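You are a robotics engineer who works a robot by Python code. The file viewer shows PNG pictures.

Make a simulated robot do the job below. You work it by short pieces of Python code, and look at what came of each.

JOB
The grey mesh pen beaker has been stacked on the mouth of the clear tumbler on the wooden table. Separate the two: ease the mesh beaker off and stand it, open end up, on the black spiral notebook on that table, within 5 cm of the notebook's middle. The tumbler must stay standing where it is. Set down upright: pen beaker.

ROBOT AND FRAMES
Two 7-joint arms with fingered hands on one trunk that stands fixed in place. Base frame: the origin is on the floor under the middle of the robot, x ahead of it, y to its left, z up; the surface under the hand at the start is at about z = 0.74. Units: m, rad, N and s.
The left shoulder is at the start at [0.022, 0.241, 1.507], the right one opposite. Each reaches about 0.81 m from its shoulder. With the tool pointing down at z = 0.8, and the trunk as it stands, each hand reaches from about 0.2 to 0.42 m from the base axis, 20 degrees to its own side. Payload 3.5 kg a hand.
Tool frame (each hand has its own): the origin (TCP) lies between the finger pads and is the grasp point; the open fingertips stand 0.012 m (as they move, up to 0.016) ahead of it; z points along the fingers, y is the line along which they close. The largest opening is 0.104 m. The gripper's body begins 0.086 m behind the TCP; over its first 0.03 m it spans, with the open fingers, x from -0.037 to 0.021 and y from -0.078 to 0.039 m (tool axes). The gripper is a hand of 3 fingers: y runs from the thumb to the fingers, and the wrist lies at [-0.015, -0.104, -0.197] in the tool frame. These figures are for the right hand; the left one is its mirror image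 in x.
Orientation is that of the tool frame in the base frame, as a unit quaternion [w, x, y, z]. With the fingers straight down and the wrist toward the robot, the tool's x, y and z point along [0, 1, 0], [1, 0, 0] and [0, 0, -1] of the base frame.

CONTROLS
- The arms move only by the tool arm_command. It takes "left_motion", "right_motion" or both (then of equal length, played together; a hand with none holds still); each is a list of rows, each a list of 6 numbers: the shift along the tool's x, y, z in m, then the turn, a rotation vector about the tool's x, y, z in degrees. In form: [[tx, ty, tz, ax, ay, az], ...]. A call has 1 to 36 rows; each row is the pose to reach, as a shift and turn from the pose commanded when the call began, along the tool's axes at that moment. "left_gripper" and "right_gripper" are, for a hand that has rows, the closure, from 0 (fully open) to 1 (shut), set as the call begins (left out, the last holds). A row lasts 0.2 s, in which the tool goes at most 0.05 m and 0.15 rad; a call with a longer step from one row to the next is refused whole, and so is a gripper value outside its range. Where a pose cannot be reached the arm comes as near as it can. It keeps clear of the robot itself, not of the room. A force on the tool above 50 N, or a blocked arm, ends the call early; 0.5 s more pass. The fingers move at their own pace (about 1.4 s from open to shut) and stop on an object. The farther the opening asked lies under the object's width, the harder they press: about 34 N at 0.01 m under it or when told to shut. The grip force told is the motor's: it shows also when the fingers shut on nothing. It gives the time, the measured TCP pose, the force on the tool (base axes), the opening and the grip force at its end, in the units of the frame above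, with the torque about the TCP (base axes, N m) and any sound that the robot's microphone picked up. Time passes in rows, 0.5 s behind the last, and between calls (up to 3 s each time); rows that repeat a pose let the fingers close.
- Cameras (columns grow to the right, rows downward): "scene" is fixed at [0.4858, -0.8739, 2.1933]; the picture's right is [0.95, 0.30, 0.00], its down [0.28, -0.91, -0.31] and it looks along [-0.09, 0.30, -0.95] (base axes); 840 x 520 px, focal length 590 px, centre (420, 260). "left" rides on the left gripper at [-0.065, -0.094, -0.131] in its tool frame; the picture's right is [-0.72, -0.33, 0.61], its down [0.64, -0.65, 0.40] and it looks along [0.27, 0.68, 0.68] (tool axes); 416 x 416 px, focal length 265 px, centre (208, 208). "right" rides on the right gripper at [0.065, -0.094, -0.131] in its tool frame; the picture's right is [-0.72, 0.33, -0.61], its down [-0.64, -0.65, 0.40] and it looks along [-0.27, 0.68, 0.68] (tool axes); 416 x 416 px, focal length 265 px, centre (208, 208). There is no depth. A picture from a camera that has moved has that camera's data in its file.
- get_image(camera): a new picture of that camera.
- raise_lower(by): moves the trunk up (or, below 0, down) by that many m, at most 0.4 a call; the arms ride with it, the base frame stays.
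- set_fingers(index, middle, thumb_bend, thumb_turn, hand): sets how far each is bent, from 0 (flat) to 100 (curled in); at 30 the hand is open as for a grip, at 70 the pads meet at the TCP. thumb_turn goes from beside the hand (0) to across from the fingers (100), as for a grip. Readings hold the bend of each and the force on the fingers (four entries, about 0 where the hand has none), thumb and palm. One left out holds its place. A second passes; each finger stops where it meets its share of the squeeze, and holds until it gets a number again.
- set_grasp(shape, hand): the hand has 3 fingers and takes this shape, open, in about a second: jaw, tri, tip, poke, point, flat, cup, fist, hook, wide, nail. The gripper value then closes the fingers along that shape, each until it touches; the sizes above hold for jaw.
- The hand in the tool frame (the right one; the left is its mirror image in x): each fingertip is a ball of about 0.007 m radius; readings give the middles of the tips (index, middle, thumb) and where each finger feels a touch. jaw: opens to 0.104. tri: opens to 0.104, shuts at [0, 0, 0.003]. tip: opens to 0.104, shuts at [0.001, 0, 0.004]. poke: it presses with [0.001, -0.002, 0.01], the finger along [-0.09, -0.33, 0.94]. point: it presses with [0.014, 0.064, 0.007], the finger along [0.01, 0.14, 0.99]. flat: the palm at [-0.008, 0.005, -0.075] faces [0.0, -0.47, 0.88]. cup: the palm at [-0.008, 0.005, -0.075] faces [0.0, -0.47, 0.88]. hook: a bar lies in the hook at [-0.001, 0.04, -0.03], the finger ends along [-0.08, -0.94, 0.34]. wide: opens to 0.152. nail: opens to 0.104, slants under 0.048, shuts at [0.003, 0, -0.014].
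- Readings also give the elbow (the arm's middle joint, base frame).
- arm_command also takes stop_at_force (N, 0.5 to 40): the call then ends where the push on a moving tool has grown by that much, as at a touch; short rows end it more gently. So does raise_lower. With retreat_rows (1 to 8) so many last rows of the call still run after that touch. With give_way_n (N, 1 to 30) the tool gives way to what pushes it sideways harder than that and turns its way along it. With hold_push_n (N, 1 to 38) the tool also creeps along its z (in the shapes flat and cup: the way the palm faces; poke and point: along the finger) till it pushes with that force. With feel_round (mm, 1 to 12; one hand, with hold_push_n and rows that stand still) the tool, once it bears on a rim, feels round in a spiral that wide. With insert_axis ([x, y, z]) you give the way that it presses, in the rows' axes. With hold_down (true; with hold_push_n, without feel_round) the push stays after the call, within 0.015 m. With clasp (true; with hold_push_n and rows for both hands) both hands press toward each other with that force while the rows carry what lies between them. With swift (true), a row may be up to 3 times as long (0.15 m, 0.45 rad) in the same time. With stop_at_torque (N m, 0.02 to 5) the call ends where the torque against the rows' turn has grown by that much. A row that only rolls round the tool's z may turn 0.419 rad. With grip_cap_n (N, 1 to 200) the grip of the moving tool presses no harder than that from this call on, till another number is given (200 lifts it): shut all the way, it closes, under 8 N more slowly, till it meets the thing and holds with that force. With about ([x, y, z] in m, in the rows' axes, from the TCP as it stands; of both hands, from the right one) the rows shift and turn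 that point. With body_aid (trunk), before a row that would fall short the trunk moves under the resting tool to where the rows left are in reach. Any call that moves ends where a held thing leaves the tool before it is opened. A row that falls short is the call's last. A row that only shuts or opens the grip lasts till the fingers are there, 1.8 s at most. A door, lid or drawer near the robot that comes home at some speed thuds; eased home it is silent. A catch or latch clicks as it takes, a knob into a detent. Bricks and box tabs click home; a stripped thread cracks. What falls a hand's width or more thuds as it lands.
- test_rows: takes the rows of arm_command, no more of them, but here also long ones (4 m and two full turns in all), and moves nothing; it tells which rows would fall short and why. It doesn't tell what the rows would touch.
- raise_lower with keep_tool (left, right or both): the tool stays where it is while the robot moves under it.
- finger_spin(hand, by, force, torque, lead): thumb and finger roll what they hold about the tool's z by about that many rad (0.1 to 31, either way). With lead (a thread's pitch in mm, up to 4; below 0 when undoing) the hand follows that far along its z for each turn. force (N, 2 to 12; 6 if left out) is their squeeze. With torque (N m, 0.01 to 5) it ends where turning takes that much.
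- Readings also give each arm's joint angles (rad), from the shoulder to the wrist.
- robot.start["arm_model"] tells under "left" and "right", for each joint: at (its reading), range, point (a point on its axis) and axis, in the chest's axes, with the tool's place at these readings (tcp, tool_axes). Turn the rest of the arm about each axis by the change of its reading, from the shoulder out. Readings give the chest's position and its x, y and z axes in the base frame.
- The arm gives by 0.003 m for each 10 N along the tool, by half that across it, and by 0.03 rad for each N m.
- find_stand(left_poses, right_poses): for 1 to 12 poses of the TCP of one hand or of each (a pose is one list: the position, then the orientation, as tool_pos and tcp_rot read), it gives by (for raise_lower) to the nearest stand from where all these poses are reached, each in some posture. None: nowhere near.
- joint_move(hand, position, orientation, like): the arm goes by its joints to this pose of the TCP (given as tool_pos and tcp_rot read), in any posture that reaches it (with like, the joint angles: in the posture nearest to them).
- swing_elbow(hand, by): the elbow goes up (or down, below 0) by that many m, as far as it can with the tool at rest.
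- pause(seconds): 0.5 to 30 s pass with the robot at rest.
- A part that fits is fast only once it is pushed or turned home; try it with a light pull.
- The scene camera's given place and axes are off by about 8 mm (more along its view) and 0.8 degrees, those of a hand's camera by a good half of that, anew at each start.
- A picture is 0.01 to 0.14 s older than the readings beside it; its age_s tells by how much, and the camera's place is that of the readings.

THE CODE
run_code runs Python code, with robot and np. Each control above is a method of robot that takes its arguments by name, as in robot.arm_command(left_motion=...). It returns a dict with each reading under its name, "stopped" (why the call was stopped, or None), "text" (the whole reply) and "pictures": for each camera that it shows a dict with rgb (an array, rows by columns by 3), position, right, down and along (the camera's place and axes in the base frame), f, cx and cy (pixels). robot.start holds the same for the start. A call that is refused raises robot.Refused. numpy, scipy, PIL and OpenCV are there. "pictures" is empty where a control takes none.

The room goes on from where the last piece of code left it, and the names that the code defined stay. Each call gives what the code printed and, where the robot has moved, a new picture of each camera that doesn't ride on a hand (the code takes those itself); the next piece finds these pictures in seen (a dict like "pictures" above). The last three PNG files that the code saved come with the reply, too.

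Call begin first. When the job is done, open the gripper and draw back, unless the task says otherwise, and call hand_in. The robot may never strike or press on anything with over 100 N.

Request:
begin()

```text
The code runs in /workdir/runs/start0.
time: 0.0
left_tool_pos: [0.2821, -0.0304, 1.0572]
left_tcp_rot: [0.001, 0.707, 0.707, -0.001]
left_force: [0.0, 0.6, 0.6]
left_moment: [-0.04, 0.0, -0.01]
left_gripper_width: 0.1035
left_grip_force: 0.1
left_shape: jaw
left_bend: [30.0, 30.0, 30.0, 97.0]
left_finger forces: [0.0, 0.0, 0.0, 0.0, 0.0, 0.1]
left_fingertips: [[-0.0064, 0.0578, 0.0031], [0.0108, 0.0594, 0.004], [-0.0003, -0.0592, 0.0026]]
left_joint angles: [0.272, 0.136, -1.292, 1.869, -0.326, -1.628, 1.258]
left_elbow: [0.1084, 0.2551, 1.218]
right_tool_pos: [0.3308, -0.4361, 1.0742]
right_tcp_rot: [0.0, 0.707, 0.708, 0.0]
right_force: [0.4, 0.3, -0.4]
right_moment: [0.0, -0.03, -0.01]
right_gripper_width: 0.1035
right_grip_force: 0.0
right_shape: jaw
right_bend: [30.0, 30.0, 30.0, 97.0]
right_finger forces: [0.0, 0.0, 0.0, 0.1, 0.0, 0.1]
right_fingertips: [[0.0059, 0.0576, 0.0031], [-0.0109, 0.059, 0.0037], [-0.0005, -0.0593, 0.0018]]
right_joint angles: [-0.55, 1.026, 0.099, 1.941, 0.677, -0.695, 0.419]
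right_elbow: [-0.0334, -0.501, 1.3625]
trunk travel left (down, up): [-0.601, 0.153]
chest position: [0.0015, 0.0003, 1.5069]
chest axes: [[1.0, 0.0, -0.0054], [0.0, 1.0, 0.0], [0.0054, 0.0, 1.0]]
at 0 s; pictures: scene
```

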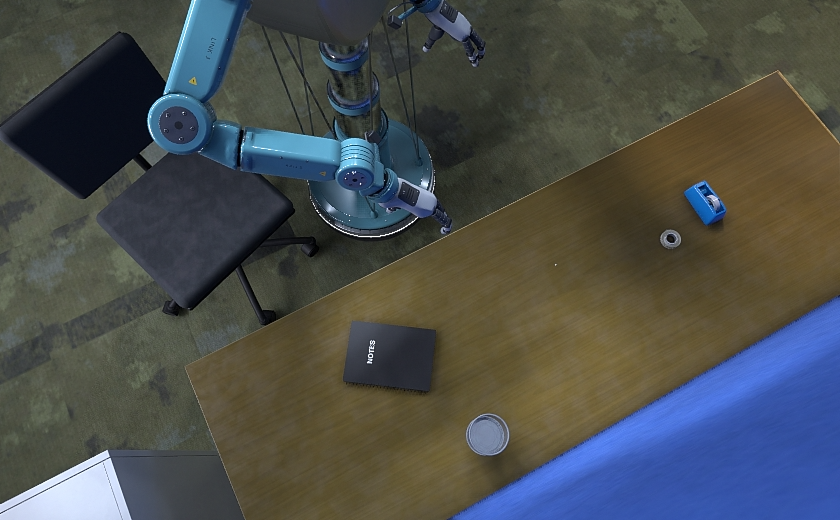

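```python
from PIL import Image
import numpy as np
print(robot.start.keys())
print(robot.start['arm_model'])
r=robot.get_image(camera='scene'); print(r.keys())
P=r['pictures']['scene'] if 'pictures' in r else r
print({k:v for k,v in P.items() if k!='rgb'})
def ray(P,u,v):
    d=np.array(P['along'])+np.array(P['right'])*(u-P['cx'])/P['f']+np.array(P['down'])*(v-P['cy'])/P['f']
    return np.array(P['position']),d/np.linalg.norm(d)
def onz(P,u,v,z):
    o,d=ray(P,u,v); return o+d*(z-o[2])/d[2]
def proj(P,p):
    q=np.array(p)-np.array(P['position']); z=q@np.array(P['along'])
    return np.array([P['cx']+P['f']*(q@np.array(P['right']))/z,P['cy']+P['f']*(q@np.array(P['down']))/z])
S0=P
Image.fromarray(P['rgb']).crop((320,300,560,500)).resize((1200,1000),Image.LANCZOS).save('c.png')
for u,v in [(352,322),(436,330),(430,392),(344,382),(487,434),(186,367),(780,71)]:
    print(u,v,onz(P,u,v,.74),onz(P,u,v,.95))
for c in ['left','right']:
    Q=robot.get_image(camera=c)['pictures'][c]
    Image.fromarray(Q['rgb']).resize((832,832)).save(c+'.png')
```

```text
dict_keys(['stopped', 'text', 'time', 'left_tool_pos', 'left_tcp_rot', 'left_force', 'left_moment', 'left_gripper_width', 'left_grip_force', 'left_shape', 'left_bend', 'left_finger forces', 'left_fingertips', 'left_joint angles', 'left_elbow', 'right_tool_pos', 'right_tcp_rot', 'right_force', 'right_moment', 'right_gripper_width', 'right_grip_force', 'right_shape', 'right_bend', 'right_finger forces', 'right_fingertips', 'right_joint angles', 'right_elbow', 'trunk travel left (down, up)', 'chest position', 'chest axes', 'pictures', 'arm_model'])
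{'left': {'at': [0.27262, 0.13666, -1.29137, 1.87012, -0.32673, -1.62874, 1.25873], 'range': [[-1.15192, 2.96706], [-0.40143, 2.56563], [-2.56563, 2.56563], [0.03491, 2.51327], [-2.86234, 2.86234], [-2.00713, 2.00713], [-3.00197, 3.00197]], 'point': [[0.02, 0.1735, 0.0], [0.02, 0.2405, 0.0], [0.0441, 0.2528, -0.0863], [0.1091, 0.2542, -0.2892], [0.1376, 0.1653, -0.2952], [0.1771, -0.0146, -0.2513], [0.2104, -0.0146, -0.2951]], 'axis': [[0.0, -1.0, 0.0], [0.9631, 0.0, 0.2692], [-0.2667, -0.1362, 0.9541], [-0.9156, -0.2732, -0.295], [-0.2089, 0.9501, -0.2318], [-0.7569, -0.3071, -0.5768], [-0.6061, -0.0001, 0.7954]], 'slides': [False, False, False, False, False, False, False], 'tcp': [0.2826, -0.0297, -0.448], 'tool_axes': [[-0.0001, 1.0, 0.0], [1.0, 0.0001, 0.0053], [0.0053, 0.0, -1.0]]}, 'right': {'at': [-0.54926, 1.02556, 0.09913, 1.94028, 0.67666, -0.69394, 0.4187], 'range': [[-1.15192, 2.96706], [-0.40143, 2.56563], [-2.56563, 2.56563], [0.03491, 2.51327], [-2.86234, 2.86234], [-2.00713, 2.00713], [-3.00197, 3.00197]], 'point': [[0.02, -0.1735, 0.0], [0.02, -0.2405, 0.0], [-0.0045, -0.3179, -0.04], [-0.036, -0.4999, -0.1463], [0.0489, -0.5001, -0.1857], [0.225, -0.4507, -0.2345], [0.2583, -0.4506, -0.2782]], 'axis': [[0.0, -1.0, 0.0], [-0.8529, 0.0, 0.5221], [-0.2708, -0.855, -0.4423], [0.3599, -0.5161, 0.7773], [0.9304, 0.2609, -0.2575], [0.3243, -0.9133, 0.2465], [0.6059, 0.0004, -0.7955]], 'slides': [False, False, False, False, False, False, False], 'tcp': [0.3305, -0.4355, -0.4312], 'tool_axes': [[-0.001, 1.0, -0.0002], [1.0, 0.001, 0.0052], [0.0052, -0.0002, -1.0]]}}
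dict_keys(['stopped', 'text', 'taken', 'pictures'])
{'position': array([ 0.4858, -0.8739,  2.1933]), 'right': array([0.9543, 0.299 , 0.    ]), 'down': array([ 0.2839, -0.9063, -0.3131]), 'along': array([-0.0936,  0.2988, -0.9497]), 'f': 590.2, 'cx': 420.0, 'cy': 260.0, 'age_s': 0.035}
352 322 [ 0.22885016 -0.62372682  0.74      ] [ 0.26597908 -0.65987652  0.95      ]
436 330 [ 0.43564347 -0.58022383  0.74      ] [ 0.44289102 -0.62265966  0.95      ]
430 392 [ 0.46593885 -0.72971472  0.74      ] [ 0.46880876 -0.75054931  0.95      ]
344 382 [ 0.25972898 -0.76937902  0.74      ] [ 0.29239596 -0.78448217  0.95      ]
487 434 [ 0.62308298 -0.78247433  0.74      ] [ 0.60324576 -0.79568523  0.95      ]
186 367 [-0.12136991 -0.85087369  0.74      ] [-0.03363463 -0.85420096  0.95      ]
780 71 [1.16600947 0.44589476 0.74      ] [1.06772006 0.2551861  0.95      ]
at 0 s; pictures: c.png, left.png, right.png
```

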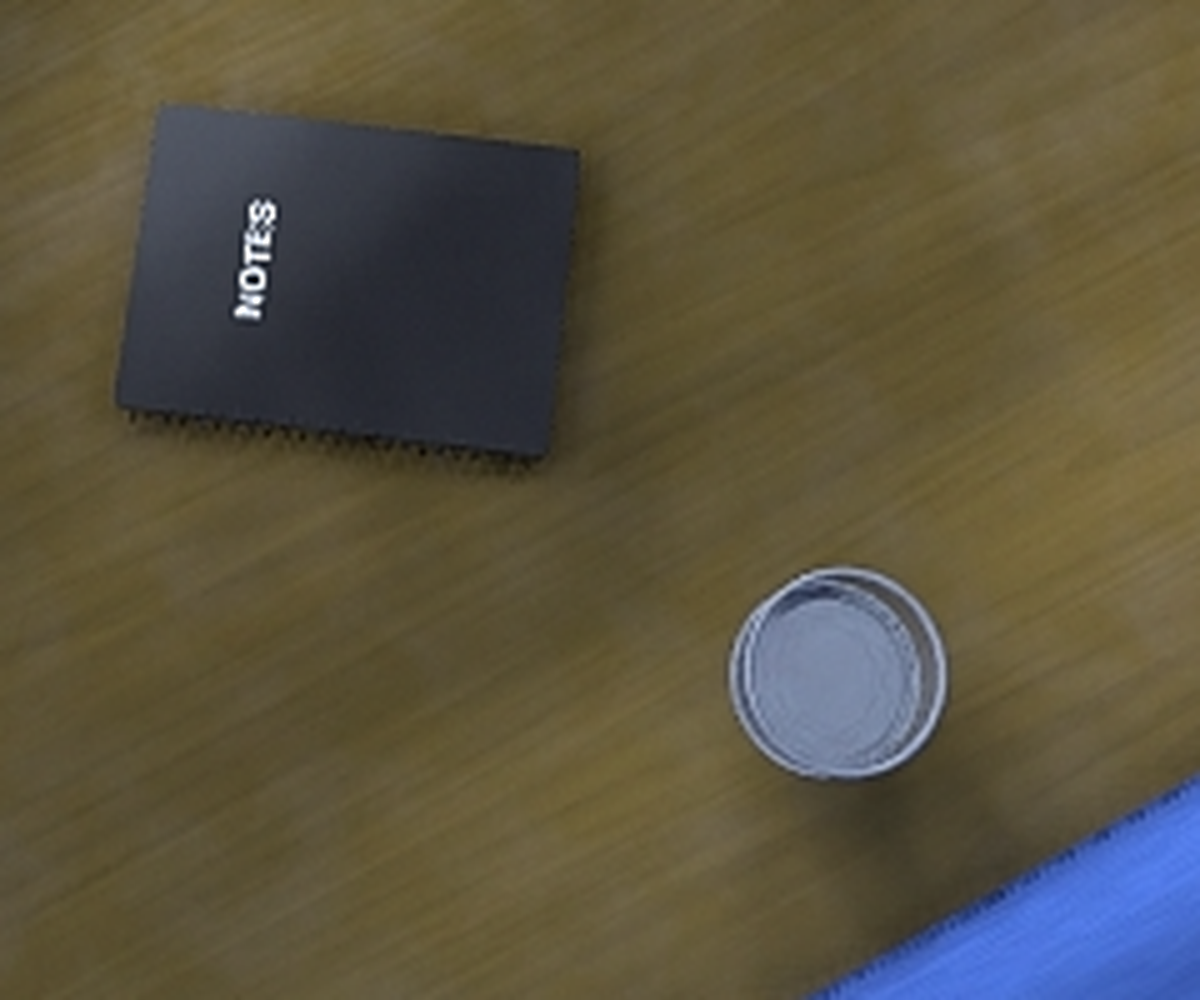

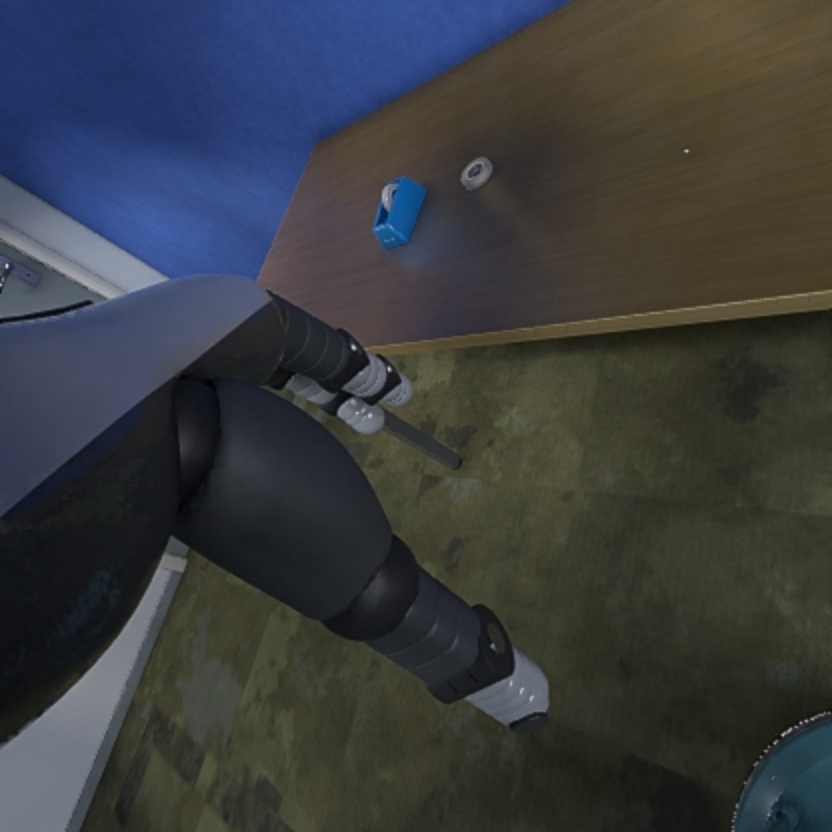

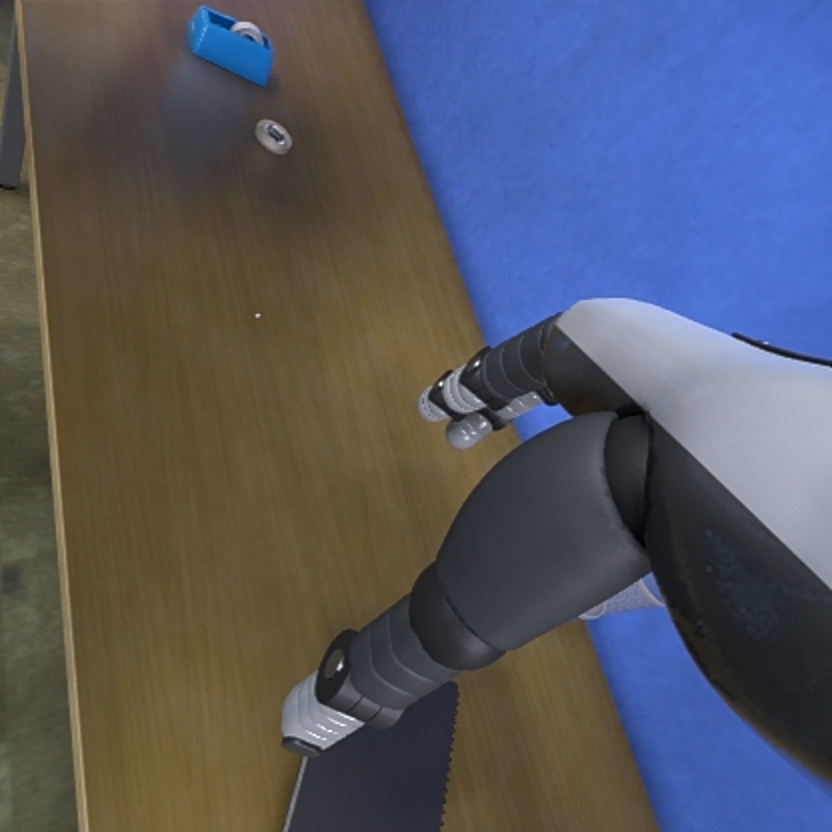

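```python
from scipy.spatial.transform import Rotation as Rot
def q2R(q): return Rot.from_quat([q[1],q[2],q[3],q[0]]).as_matrix()
def R2q(R):
    q=Rot.from_matrix(R).as_quat(); return [float(q[3]),float(q[0]),float(q[1]),float(q[2])]
def side(az,pitch=0,roll=0):
    a=np.radians(az);p=np.radians(pitch)
    z=np.array([np.cos(a)*np.cos(p),np.sin(a)*np.cos(p),-np.sin(p)])
    y=np.array([np.sin(a),-np.cos(a),0]); x=np.cross(y,z)
    return np.column_stack([x,y,z])@Rot.from_euler('z',roll,degrees=True).as_matrix()
for az in [-45,-30,-15,0,15]:
  for pitch in [0,15,30,50]:
    try:
        r=robot.find_stand(right_poses=[[0.60,-0.795,0.91]+R2q(side(az,pitch))])
        print(az,pitch,r['text'])
    except robot.Refused as e: print(az,pitch,'ref',e)
```

```text
-45 0 by: -0.6
-45 15 by: -0.6
-45 30 by: -0.6
-45 50 by: None
-30 0 by: -0.6
-30 15 by: -0.6
-30 30 by: -0.6
-30 50 by: -0.6
-15 0 by: -0.6
-15 15 by: -0.6
-15 30 by: -0.6
-15 50 by: -0.6
0 0 by: -0.6
0 15 by: -0.6
0 30 by: -0.6
0 50 by: -0.6
15 0 by: -0.6
15 15 by: -0.6
15 30 by: -0.6
15 50 by: None
at 0 s; pictures: scene
```

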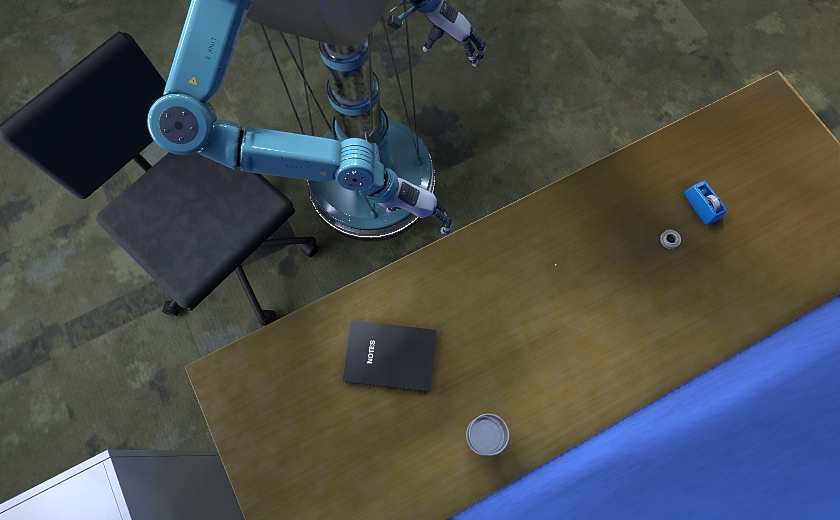

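```python
from scipy.spatial.transform import Slerp
st=dict(robot.start)
def upd(r):
    global st
    for k,v in r.items():
        if k not in('pictures',): st[k]=v
    return r
def pose(h='right'): return np.array(st[h+'_tool_pos']),q2R(st[h+'_tcp_rot'])
def mkrows(p1,R1=None,h='right',step=0.03,astep=0.1,hold=0):
    p0,R0=pose(h)
    if R1 is None: R1=R0
    d=R0.T@(np.array(p1)-p0); rv=Rot.from_matrix(R0.T@R1).as_rotvec()
    n=max(1,int(np.ceil(max(np.linalg.norm(d)/step,np.linalg.norm(rv)/astep))))
    rows=[list(map(float,np.r_[d*i/n,np.degrees(rv)*i/n])) for i in range(1,n+1)]
    return rows+[rows[-1]]*hold
def show(r,h='right'):
    print('stopped',r['stopped'],'t',r.get('time'))
    for k in ['tool_pos','tcp_rot','force','moment','gripper_width','grip_force','finger forces','joint angles','elbow']:
        print(' ',k,r.get(h+'_'+k))
    print(' chest',r.get('chest position'),r.get('chest axes'),r.get('trunk travel left (down, up)'))
    for l in r['text'].split('\n'):
        if 'sound' in l or 'touch' in l or 'short' in l: print(' !',l)
def mv(p1,R1=None,h='right',step=0.03,astep=0.1,hold=1,**kw):
    rows=mkrows(p1,R1,h,step,astep,hold)
    r=robot.arm_command(**{h+'_motion':rows},**kw); upd(r); show(r,h); return r
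def tst(p1,R1=None,h='right',**kw):
    r=robot.test_rows(**{h+'_motion':mkrows(p1,R1,h,**kw)}); print(r['text']); return r
pics={}
def snap(name,c='right',sc=2):
    Q=robot.get_image(camera=c)['pictures'][c]; pics[name]=Q
    im=Image.fromarray(Q['rgb']); im.resize((im.width*sc,im.height*sc),Image.LANCZOS).save(name+'.png'); return Q
tst([0.42,-0.52,1.10],side(-20,20))
tst([0.40,-0.52,1.10],side(-10,20))
```

```text
every row is in reach
right fingertips at the last pose, as now bent (base frame): [[0.404, -0.576, 1.104], [0.399, -0.575, 1.088], [0.441, -0.465, 1.099]]
every row is in reach
right fingertips at the last pose, as now bent (base frame): [[0.394, -0.577, 1.104], [0.389, -0.578, 1.088], [0.411, -0.462, 1.099]]
at 0 s; pictures: scene
```

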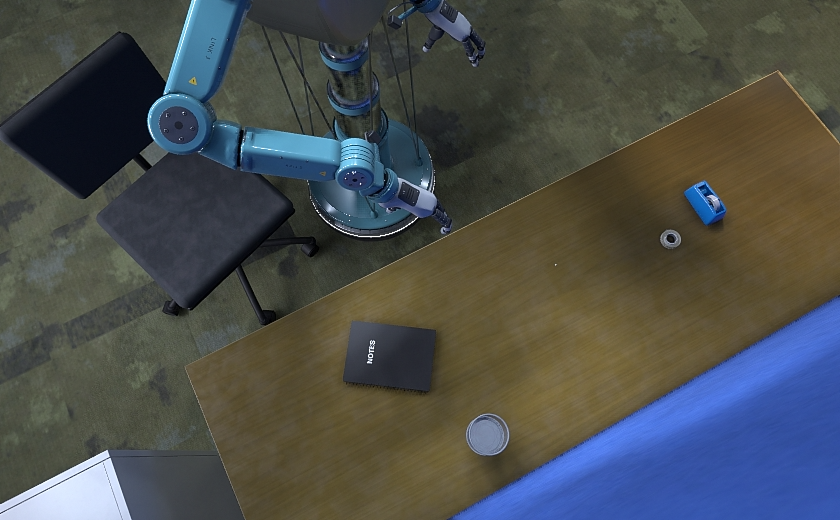

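```python
mv([0.42,-0.52,1.10],side(-20,20))
Q=snap('v1')
print(proj(Q,[0.6,-0.795,0.95]),proj(Q,[0.6,-0.795,0.74]))
```

```text
stopped None t 6.2
  tool_pos [0.4193, -0.52, 1.0997]
  tcp_rot [0.1, 0.807, -0.143, 0.564]
  force [0.5, 1.1, -0.4]
  moment [-0.03, 0.06, -0.02]
  gripper_width 0.1035
  grip_force 0.1
  finger forces [0.0, 0.0, 0.0, 0.0, 0.1, 0.1]
  joint angles [-0.106, 0.056, 0.319, 1.576, -1.154, -0.721, 2.73]
  elbow [0.0162, -0.2657, 1.2041]
 chest [0.0012, 0.0002, 1.5064] [[1.0, 0.0, -0.0053], [0.0, 1.0, 0.0001], [0.0053, -0.0001, 1.0]] [-0.601, 0.153]
[163.3415488  237.99201622] [212.11039012 299.31826173]
at 6 s; pictures: scene, v1.png
```

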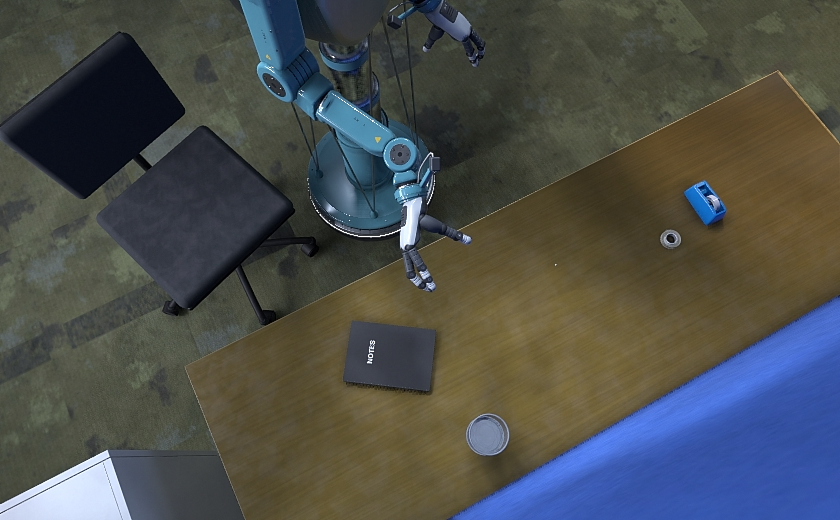

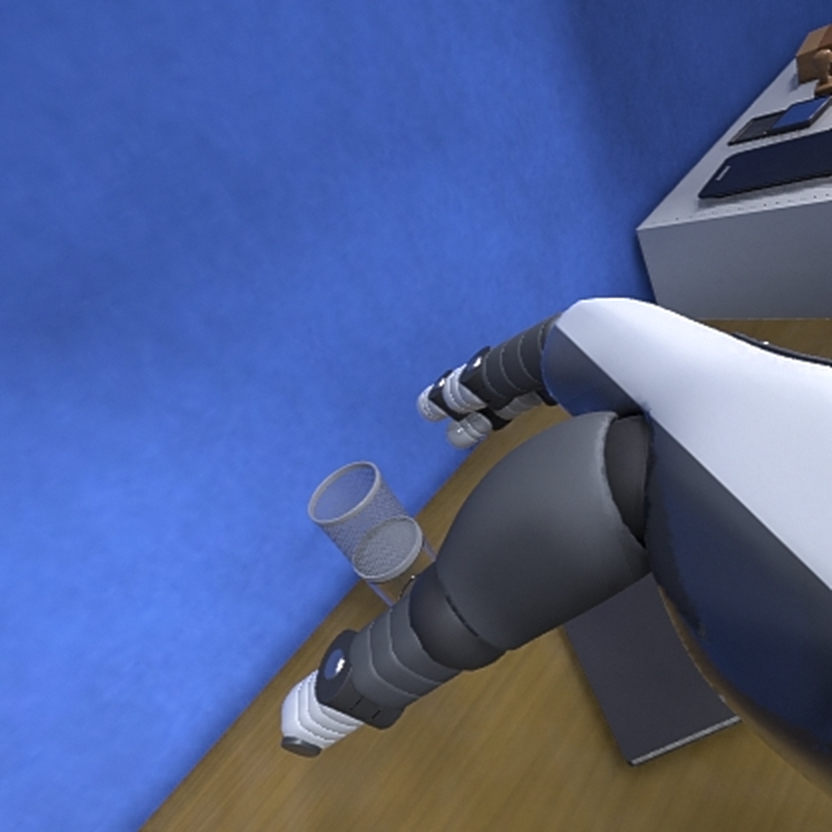

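```python
r=upd(robot.raise_lower(by=-0.25,keep_tool='right')); print(r['text'])
```

```text
time: 10.5
left_tool_pos: [0.2748, -0.03, 0.7917]
left_tcp_rot: [-0.021, 0.707, 0.707, -0.023]
left_force: [0.4, 0.6, 0.5]
left_moment: [-0.04, -0.03, 0.02]
left_gripper_width: 0.1035
left_grip_force: 0.0
left_shape: jaw
left_bend: [30.0, 30.0, 30.0, 97.0]
left_finger forces: [0.0, 0.0, 0.0, 0.0, 0.0, 0.0]
left_fingertips: [[-0.0064, 0.0578, 0.0031], [0.0108, 0.0594, 0.004], [-0.0003, -0.0592, 0.0026]]
left_joint angles: [0.325, 0.154, -1.347, 1.885, -0.305, -1.649, 1.316]
left_elbow: [0.1313, 0.2594, 0.9607]
right_tool_pos: [0.4191, -0.5191, 1.1013]
right_tcp_rot: [0.1, 0.807, -0.142, 0.565]
right_force: [0.5, -0.5, 0.5]
right_moment: [-0.03, 0.03, -0.02]
right_gripper_width: 0.1035
right_grip_force: 0.1
right_shape: jaw
right_bend: [30.0, 30.0, 30.0, 97.0]
right_finger forces: [0.0, 0.0, 0.1, 0.0, 0.0, 0.0]
right_fingertips: [[0.0059, 0.0576, 0.0031], [-0.0109, 0.059, 0.0037], [-0.0005, -0.0593, 0.0018]]
right_joint angles: [0.063, 0.255, 0.368, 2.372, -0.532, -1.386, 1.936]
right_elbow: [0.0697, -0.3233, 0.9648]
trunk travel left (down, up): [-0.351, 0.403]
chest position: [0.0327, 0.0001, 1.2582]
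chest axes: [[0.996, 0.0, -0.0895], [0.0, 1.0, 0.0], [0.0895, 0.0, 0.996]]
at 10 s; pictures: scene
```

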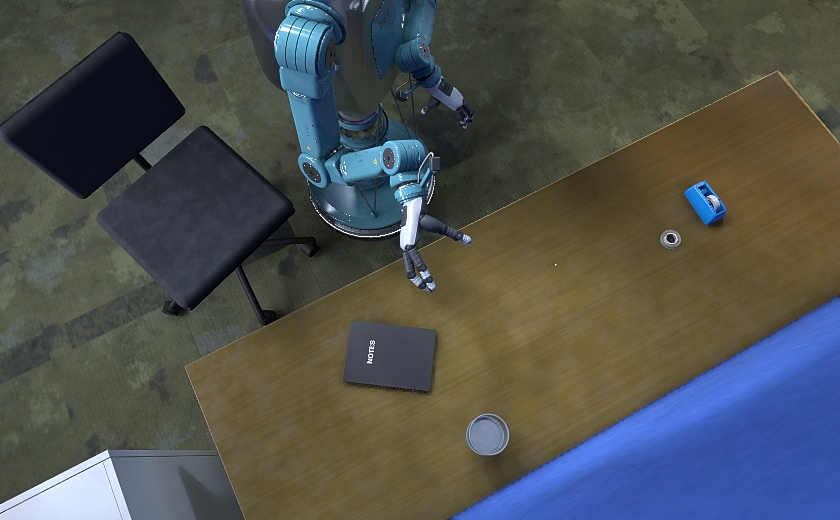

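```python
def camat(p,R):
    return dict(position=np.array(p)+R@np.array([0.065,-0.094,-0.131]),right=R@np.array([-0.72,0.33,-0.61]),down=R@np.array([-0.64,-0.65,0.40]),along=R@np.array([-0.27,0.68,0.68]),f=265,cx=208,cy=208)
for p,R in [([0.45,-0.63,0.98],side(-30,40)),([0.45,-0.63,0.98],side(-45,30)),([0.45,-0.63,0.95],side(-30,45)),([0.42,-0.65,0.95],side(-30,40))]:
    C=camat(p,R); print(p,2*proj(C,[0.6,-0.795,0.94]),2*proj(C,[0.6,-0.795,0.74])); tst(p,R)
```

```text
[0.45, -0.63, 0.98] [129.65824981 409.91473578] [250.49782712 589.68781397]
every row is in reach
right fingertips at the last pose, as now bent (base frame): [[0.427, -0.683, 0.981], [0.417, -0.679, 0.967], [0.481, -0.58, 0.977]]
[0.45, -0.63, 0.98] [ 93.41332308 524.97704037] [263.33651108 686.87666819]
every row is in reach
right fingertips at the last pose, as now bent (base frame): [[0.413, -0.675, 0.982], [0.407, -0.67, 0.966], [0.493, -0.59, 0.977]]
[0.45, -0.63, 0.95] [ 83.76681762 341.760157  ] [209.86349649 551.42398289]
every row is in reach
right fingertips at the last pose, as now bent (base frame): [[0.427, -0.683, 0.95], [0.416, -0.679, 0.937], [0.481, -0.58, 0.947]]
[0.42, -0.65, 0.95] [ 35.89683024 403.29985842] [196.79174905 600.85430065]
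every row is in reach
right fingertips at the last pose, as now bent (base frame): [[0.396, -0.703, 0.951], [0.387, -0.699, 0.937], [0.451, -0.6, 0.947]]
at 10 s; pictures: scene
```

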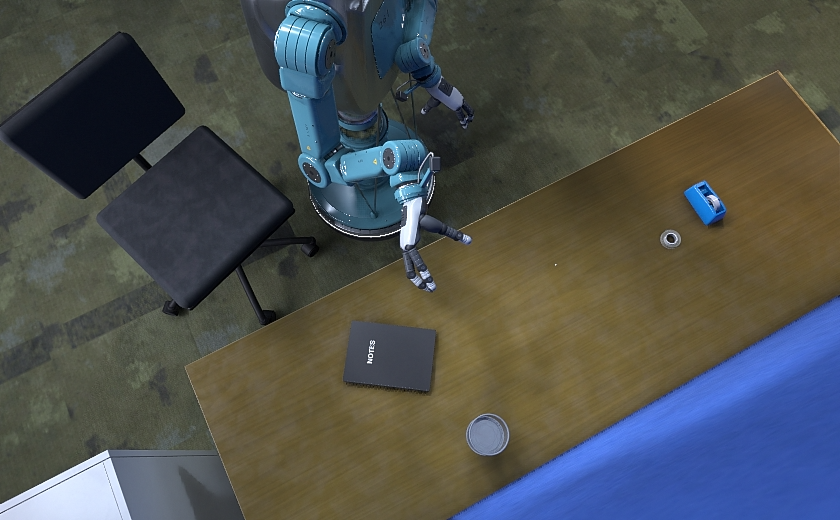

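```python
mv([0.48,-0.63,0.94],side(-25,35))
Q=snap('v2')
def crop(name,box,sc=5,out='c.png'):
    im=Image.fromarray(pics[name]['rgb']).crop(box); im.resize((im.width*sc,im.height*sc),Image.BICUBIC).save(out)
print(proj(Q,[0.6,-0.795,0.95]),proj(Q,[0.6,-0.795,0.74]))
crop('v2',(20,120,220,340))
```

```text
stopped None t 12.4
  tool_pos [0.4787, -0.6301, 0.9384]
  tcp_rot [0.102, 0.865, -0.192, 0.452]
  force [0.7, -0.2, 0.3]
  moment [-0.01, -0.03, 0.0]
  gripper_width 0.1035
  grip_force 0.1
  finger forces [0.1, 0.0, 0.0, 0.0, 0.0, 0.0]
  joint angles [0.23, 0.356, 0.394, 1.611, -0.527, -1.107, 2.058]
  elbow [0.1183, -0.355, 0.9805]
 chest [0.0328, -0.0002, 1.2574] [[0.9959, 0.0, -0.0903], [0.0, 1.0, 0.0], [0.0903, 0.0, 0.9959]] [-0.351, 0.403]
[ 87.71480037 169.0997309 ] [153.91159309 278.61546748]
at 12 s; pictures: scene, v2.png, c.png
```

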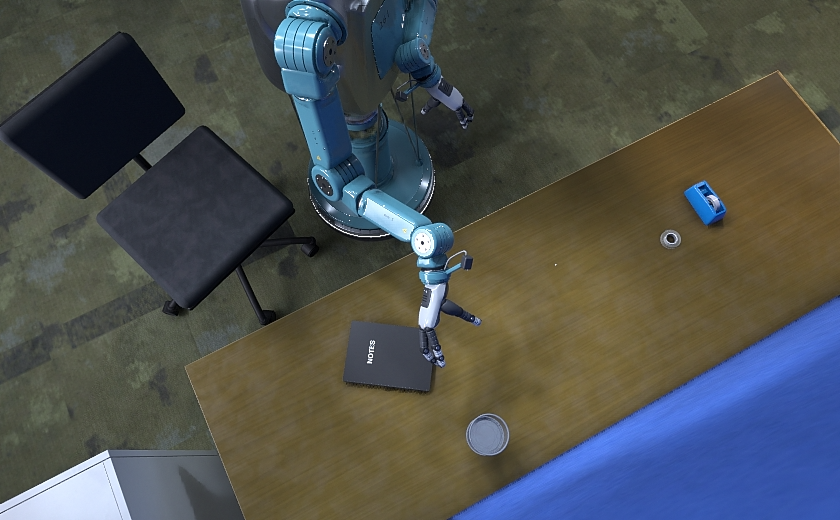

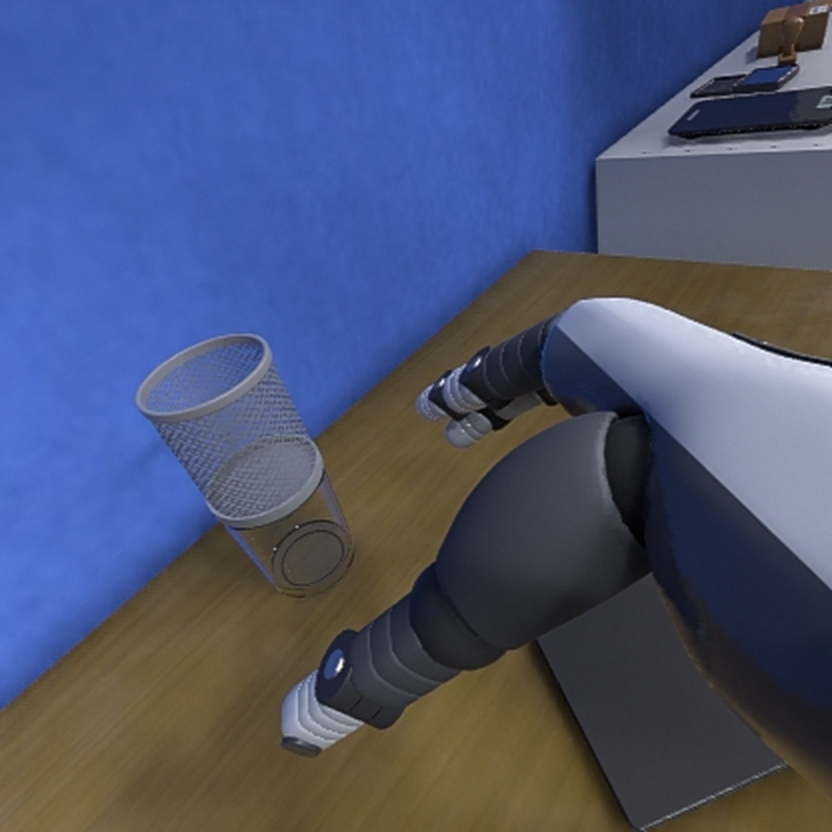

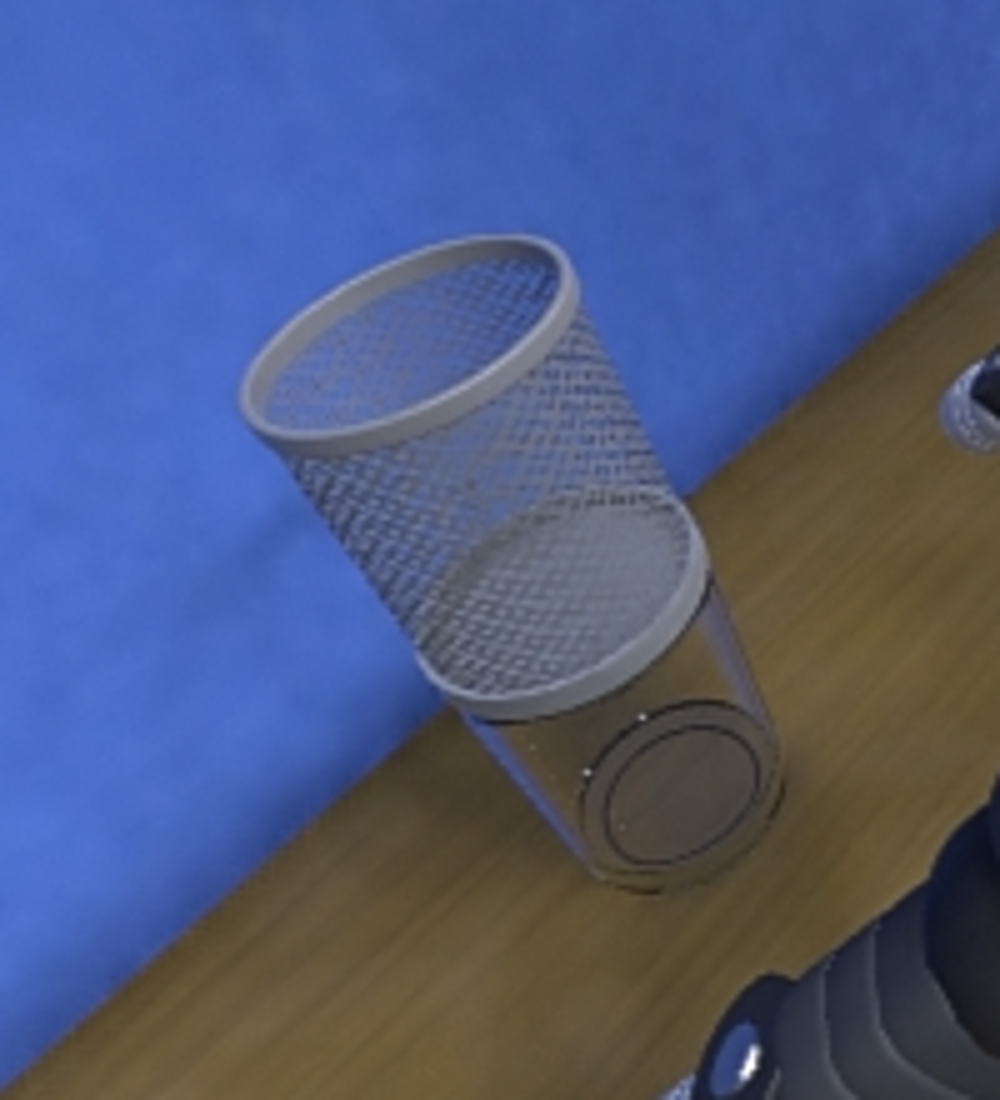

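```python
from scipy.optimize import least_squares
import cv2
pics['s0']=S0
def cp(pts,box,sc): return [(box[0]+(u+.5)/sc-.5,box[1]+(v+.5)/sc-.5) for u,v in pts]
top2=cp([(244,392),(264,352),(302,317),(361,279),(431,249),(500,237),(543,243),(565,268),(562,295),(540,325),(490,367),(420,407),(350,434),(300,440),(262,425)],(20,120),5)
tops=cp([(733,672),(762,603),(840,570),(915,598),(944,672),(915,745),(840,776),(762,748)],(320,300),5)
def res(x,obs):
    out=[]
    for P,pts in obs:
        for u,v in pts:
            p=onz(P,u,v,x[2]); 
            th=np.linspace(0,2*np.pi,720); c=np.c_[x[0]+x[3]*np.cos(th),x[1]+x[3]*np.sin(th),np.full(720,x[2])]
            q=c-P['position']; z=q@P['along']; uv=np.c_[P['cx']+P['f']*(q@P['right'])/z,P['cy']+P['f']*(q@P['down'])/z]
            d=np.min(np.linalg.norm(uv-[u,v],axis=1)); out.append(d*np.sign(np.hypot(p[0]-x[0],p[1]-x[1])-x[3]))
    return np.array(out)
s=least_squares(res,[0.6,-0.795,0.93,0.045],args=([(pics['v2'],top2),(S0,tops)],),diff_step=1e-4); print(s.x,np.round(s.fun,1))
crop('v1',(130,210,240,320),9,'c1.png')
```

```text
[ 0.60007498 -0.79724695  0.92445131  0.04118857] [-2.4 -1.3 -1.  -0.5  0.2  0.5  1.1  1.3  1.1  0.3 -0.4 -0.6 -0.3 -0.7
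 -3.  -2.2 -1.8  0.9  4.4  4.5  2.5 -0.7 -1.4]
at 12 s; pictures: c1.png
```

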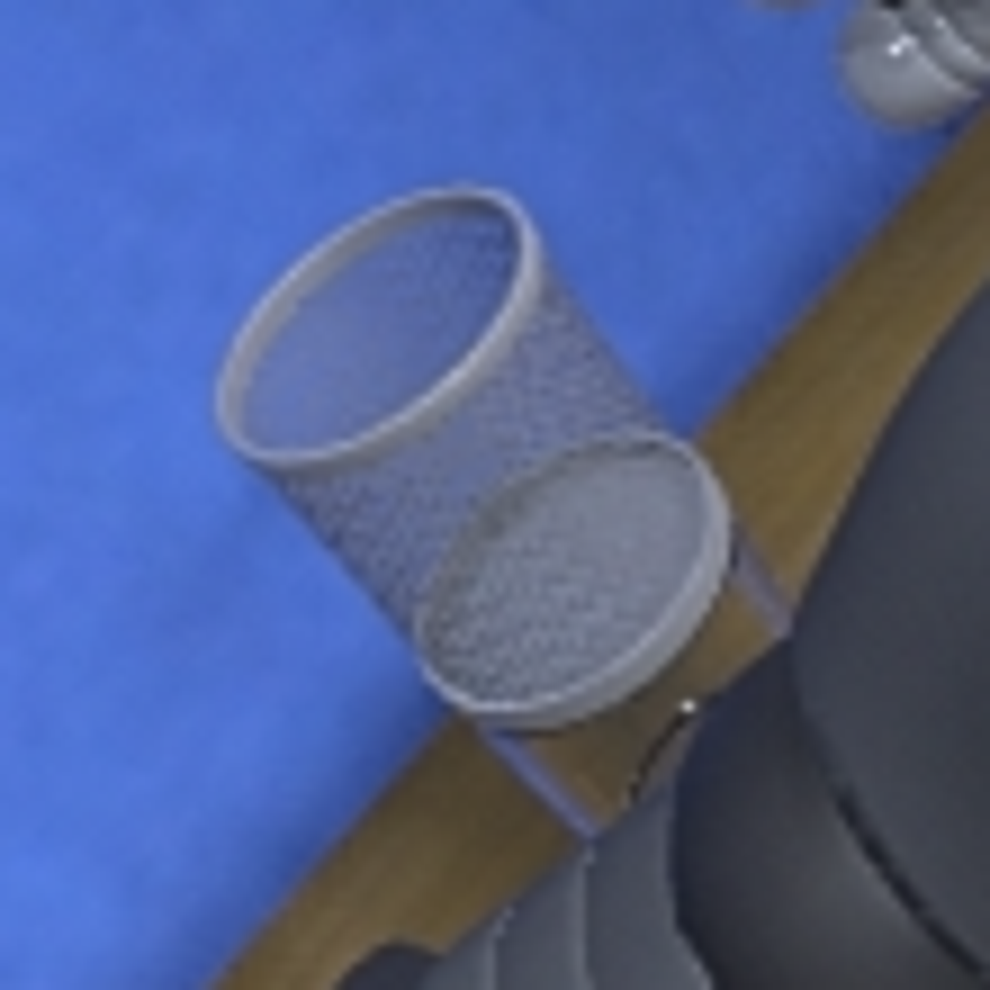

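```python
r=upd(robot.raise_lower(by=-0.15,keep_tool='right')); show(r); print(r['left_tool_pos'],r['left_elbow'])
```

```text
stopped None t 15.2
  tool_pos [0.4799, -0.6308, 0.9395]
  tcp_rot [0.101, 0.865, -0.193, 0.452]
  force [-0.2, 0.3, 0.4]
  moment [-0.02, 0.02, 0.0]
  gripper_width 0.1035
  grip_force 0.1
  finger forces [0.0, 0.0, 0.0, 0.0, 0.1, 0.0]
  joint angles [0.393, 0.522, 0.494, 2.025, -0.291, -1.546, 1.78]
  elbow [0.1666, -0.4022, 0.8561]
 chest [0.0789, 0.0012, 1.1071] [[0.9756, 0.0, -0.2193], [0.0, 1.0, -0.0001], [0.2193, 0.0001, 0.9756]] [-0.201, 0.553]
[0.2601, -0.0289, 0.6136] [0.1224, 0.2542, 0.8017]
at 15 s; pictures: scene
```

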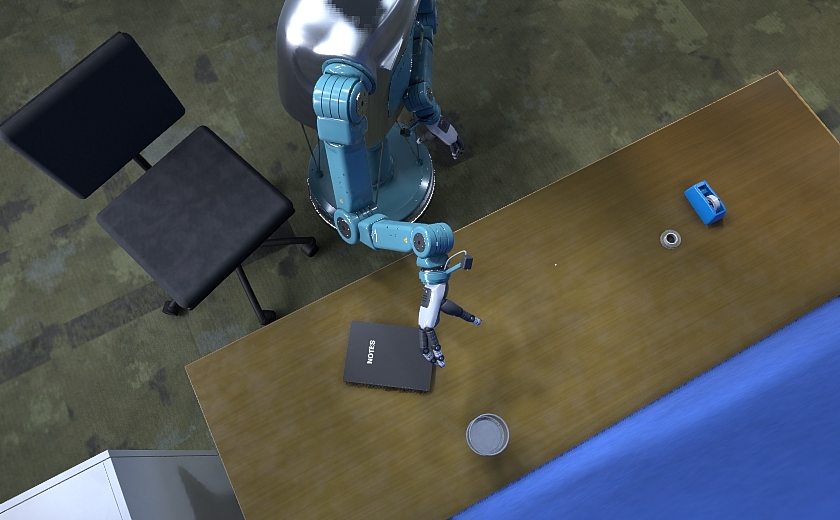

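```python
for az in [-35,-25,-15]:
  for pitch in [5,15,25]:
    print(az,pitch); 
    r=robot.test_rows(right_motion=mkrows([0.602,-0.80,0.895],side(az,pitch))); print('  ',r['text'].split('\nright fingertips')[0])
```

```text
-35 5
   every row is in reach
-35 15
   every row is in reach
-35 25
   every row is in reach
-25 5
   every row is in reach
-25 15
   every row is in reach
-25 25
   every row is in reach
-15 5
   every row is in reach
-15 15
   every row is in reach
-15 25
   every row is in reach
at 15 s; pictures: scene
```

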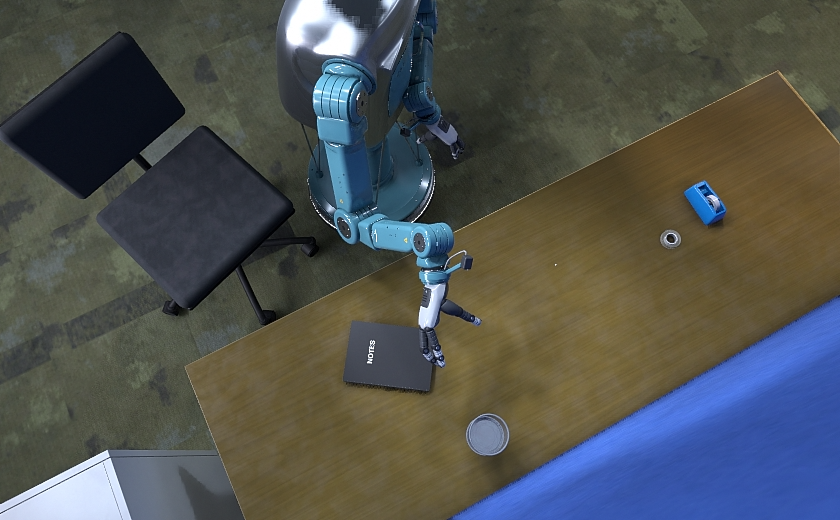

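```python
p,R=[0.59,-0.62,0.93],side(-50,30)
C=camat(p,R); print(2*proj(C,[0.6,-0.797,0.925]),2*proj(C,[0.6,-0.797,0.74]))
tst(p,R)
p4,R4=[0.43,-0.76,0.92],side(5,30)
C=camat(p4,R4); print(2*proj(C,[0.6,-0.797,0.925]),2*proj(C,[0.6,-0.797,0.74]))
tst(p4,R4)
mv(p,R); snap('v3')
```

```text
[259.35960494 367.19215085] [374.35680923 557.33402007]
every row is in reach
right fingertips at the last pose, as now bent (base frame): [[0.549, -0.661, 0.932], [0.544, -0.655, 0.917], [0.636, -0.582, 0.928]]
[160.36333076 415.86094555] [312.21831304 608.29789621]
every row is in reach
right fingertips at the last pose, as now bent (base frame): [[0.441, -0.817, 0.922], [0.433, -0.818, 0.907], [0.427, -0.7, 0.918]]
stopped None t 16.7
  tool_pos [0.5894, -0.62, 0.9298]
  tcp_rot [0.21, 0.786, -0.367, 0.451]
  force [1.0, -0.2, -0.2]
  moment [0.0, 0.0, 0.0]
  gripper_width 0.1035
  grip_force 0.0
  finger forces [0.0, 0.0, 0.1, 0.0, 0.1, 0.0]
  joint angles [0.935, 0.38, 0.094, 1.302, -0.871, -1.607, 2.285]
  elbow [0.303, -0.3549, 0.9123]
 chest [0.079, -0.0011, 1.1071] [[0.9754, 0.0001, -0.2202], [-0.0001, 1.0, 0.0001], [0.2202, -0.0001, 0.9754]] [-0.201, 0.553]
at 17 s; pictures: scene, v3.png
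```

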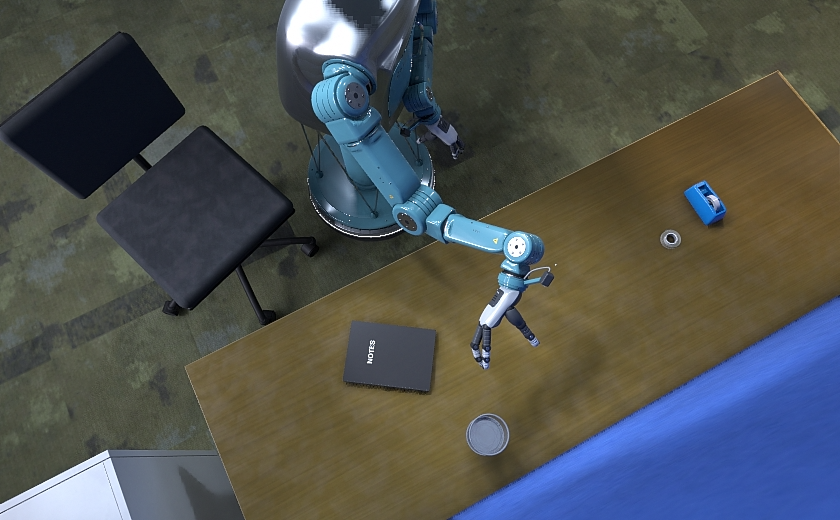

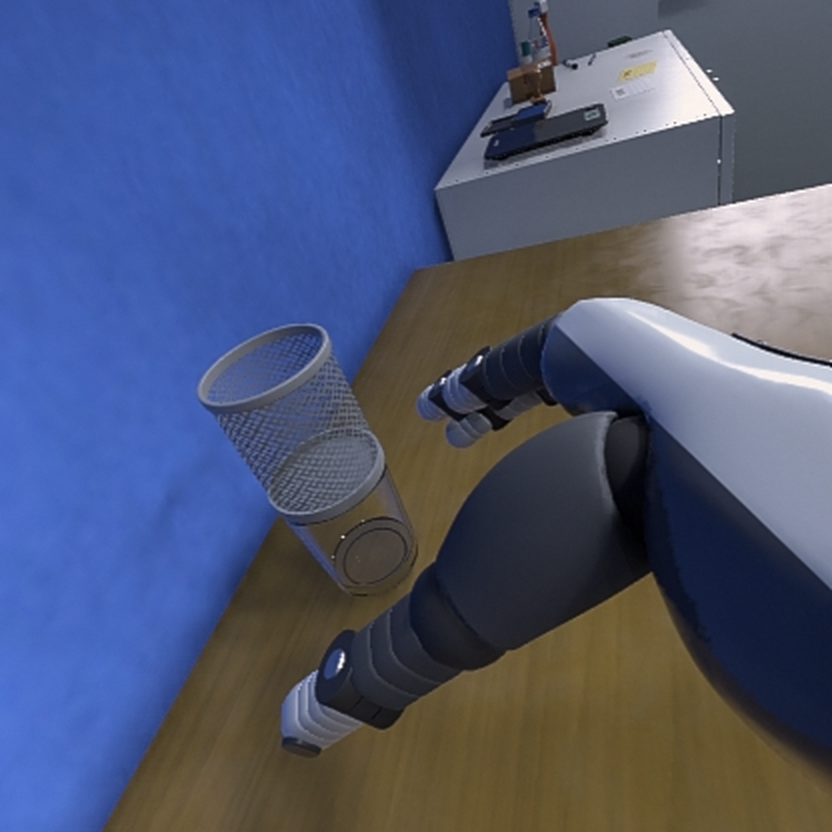

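```python
mv([0.47,-0.66,0.93],side(-20,30))
mv(p4,R4); snap('v4')
crop('v3',(80,140,240,310),6,'c3.png')
crop('v4',(20,160,200,340),6,'c4.png')
```

```text
stopped None t 18.6
  tool_pos [0.4697, -0.6592, 0.9291]
  tcp_rot [0.087, 0.853, -0.149, 0.493]
  force [0.3, -0.3, -0.4]
  moment [-0.03, 0.01, 0.01]
  gripper_width 0.1035
  grip_force 0.0
  finger forces [0.0, 0.1, 0.0, 0.0, 0.0, 0.0]
  joint angles [0.23, 0.557, 0.628, 1.993, -0.124, -1.304, 1.81]
  elbow [0.1232, -0.4132, 0.8575]
 chest [0.0793, -0.001, 1.1071] [[0.9754, -0.0001, -0.2205], [0.0001, 1.0, 0.0], [0.2205, 0.0, 0.9754]] [-0.201, 0.553]
stopped None t 20.1
  tool_pos [0.43, -0.76, 0.9205]
  tcp_rot [-0.022, 0.866, 0.039, 0.498]
  force [-0.6, 0.0, 0.8]
  moment [-0.01, 0.0, 0.0]
  gripper_width 0.1035
  grip_force 0.1
  finger forces [0.0, 0.2, 0.0, 0.0, 0.0, 0.1]
  joint angles [-0.124, 0.857, 0.981, 1.491, 0.904, -0.775, 1.138]
  elbow [0.051, -0.4833, 0.9273]
 chest [0.0808, 0.0004, 1.1062] [[0.9753, 0.0, -0.221], [0.0, 1.0, -0.0001], [0.221, 0.0001, 0.9753]] [-0.201, 0.553]
at 20 s; pictures: scene, v4.png, c3.png, c4.png
```

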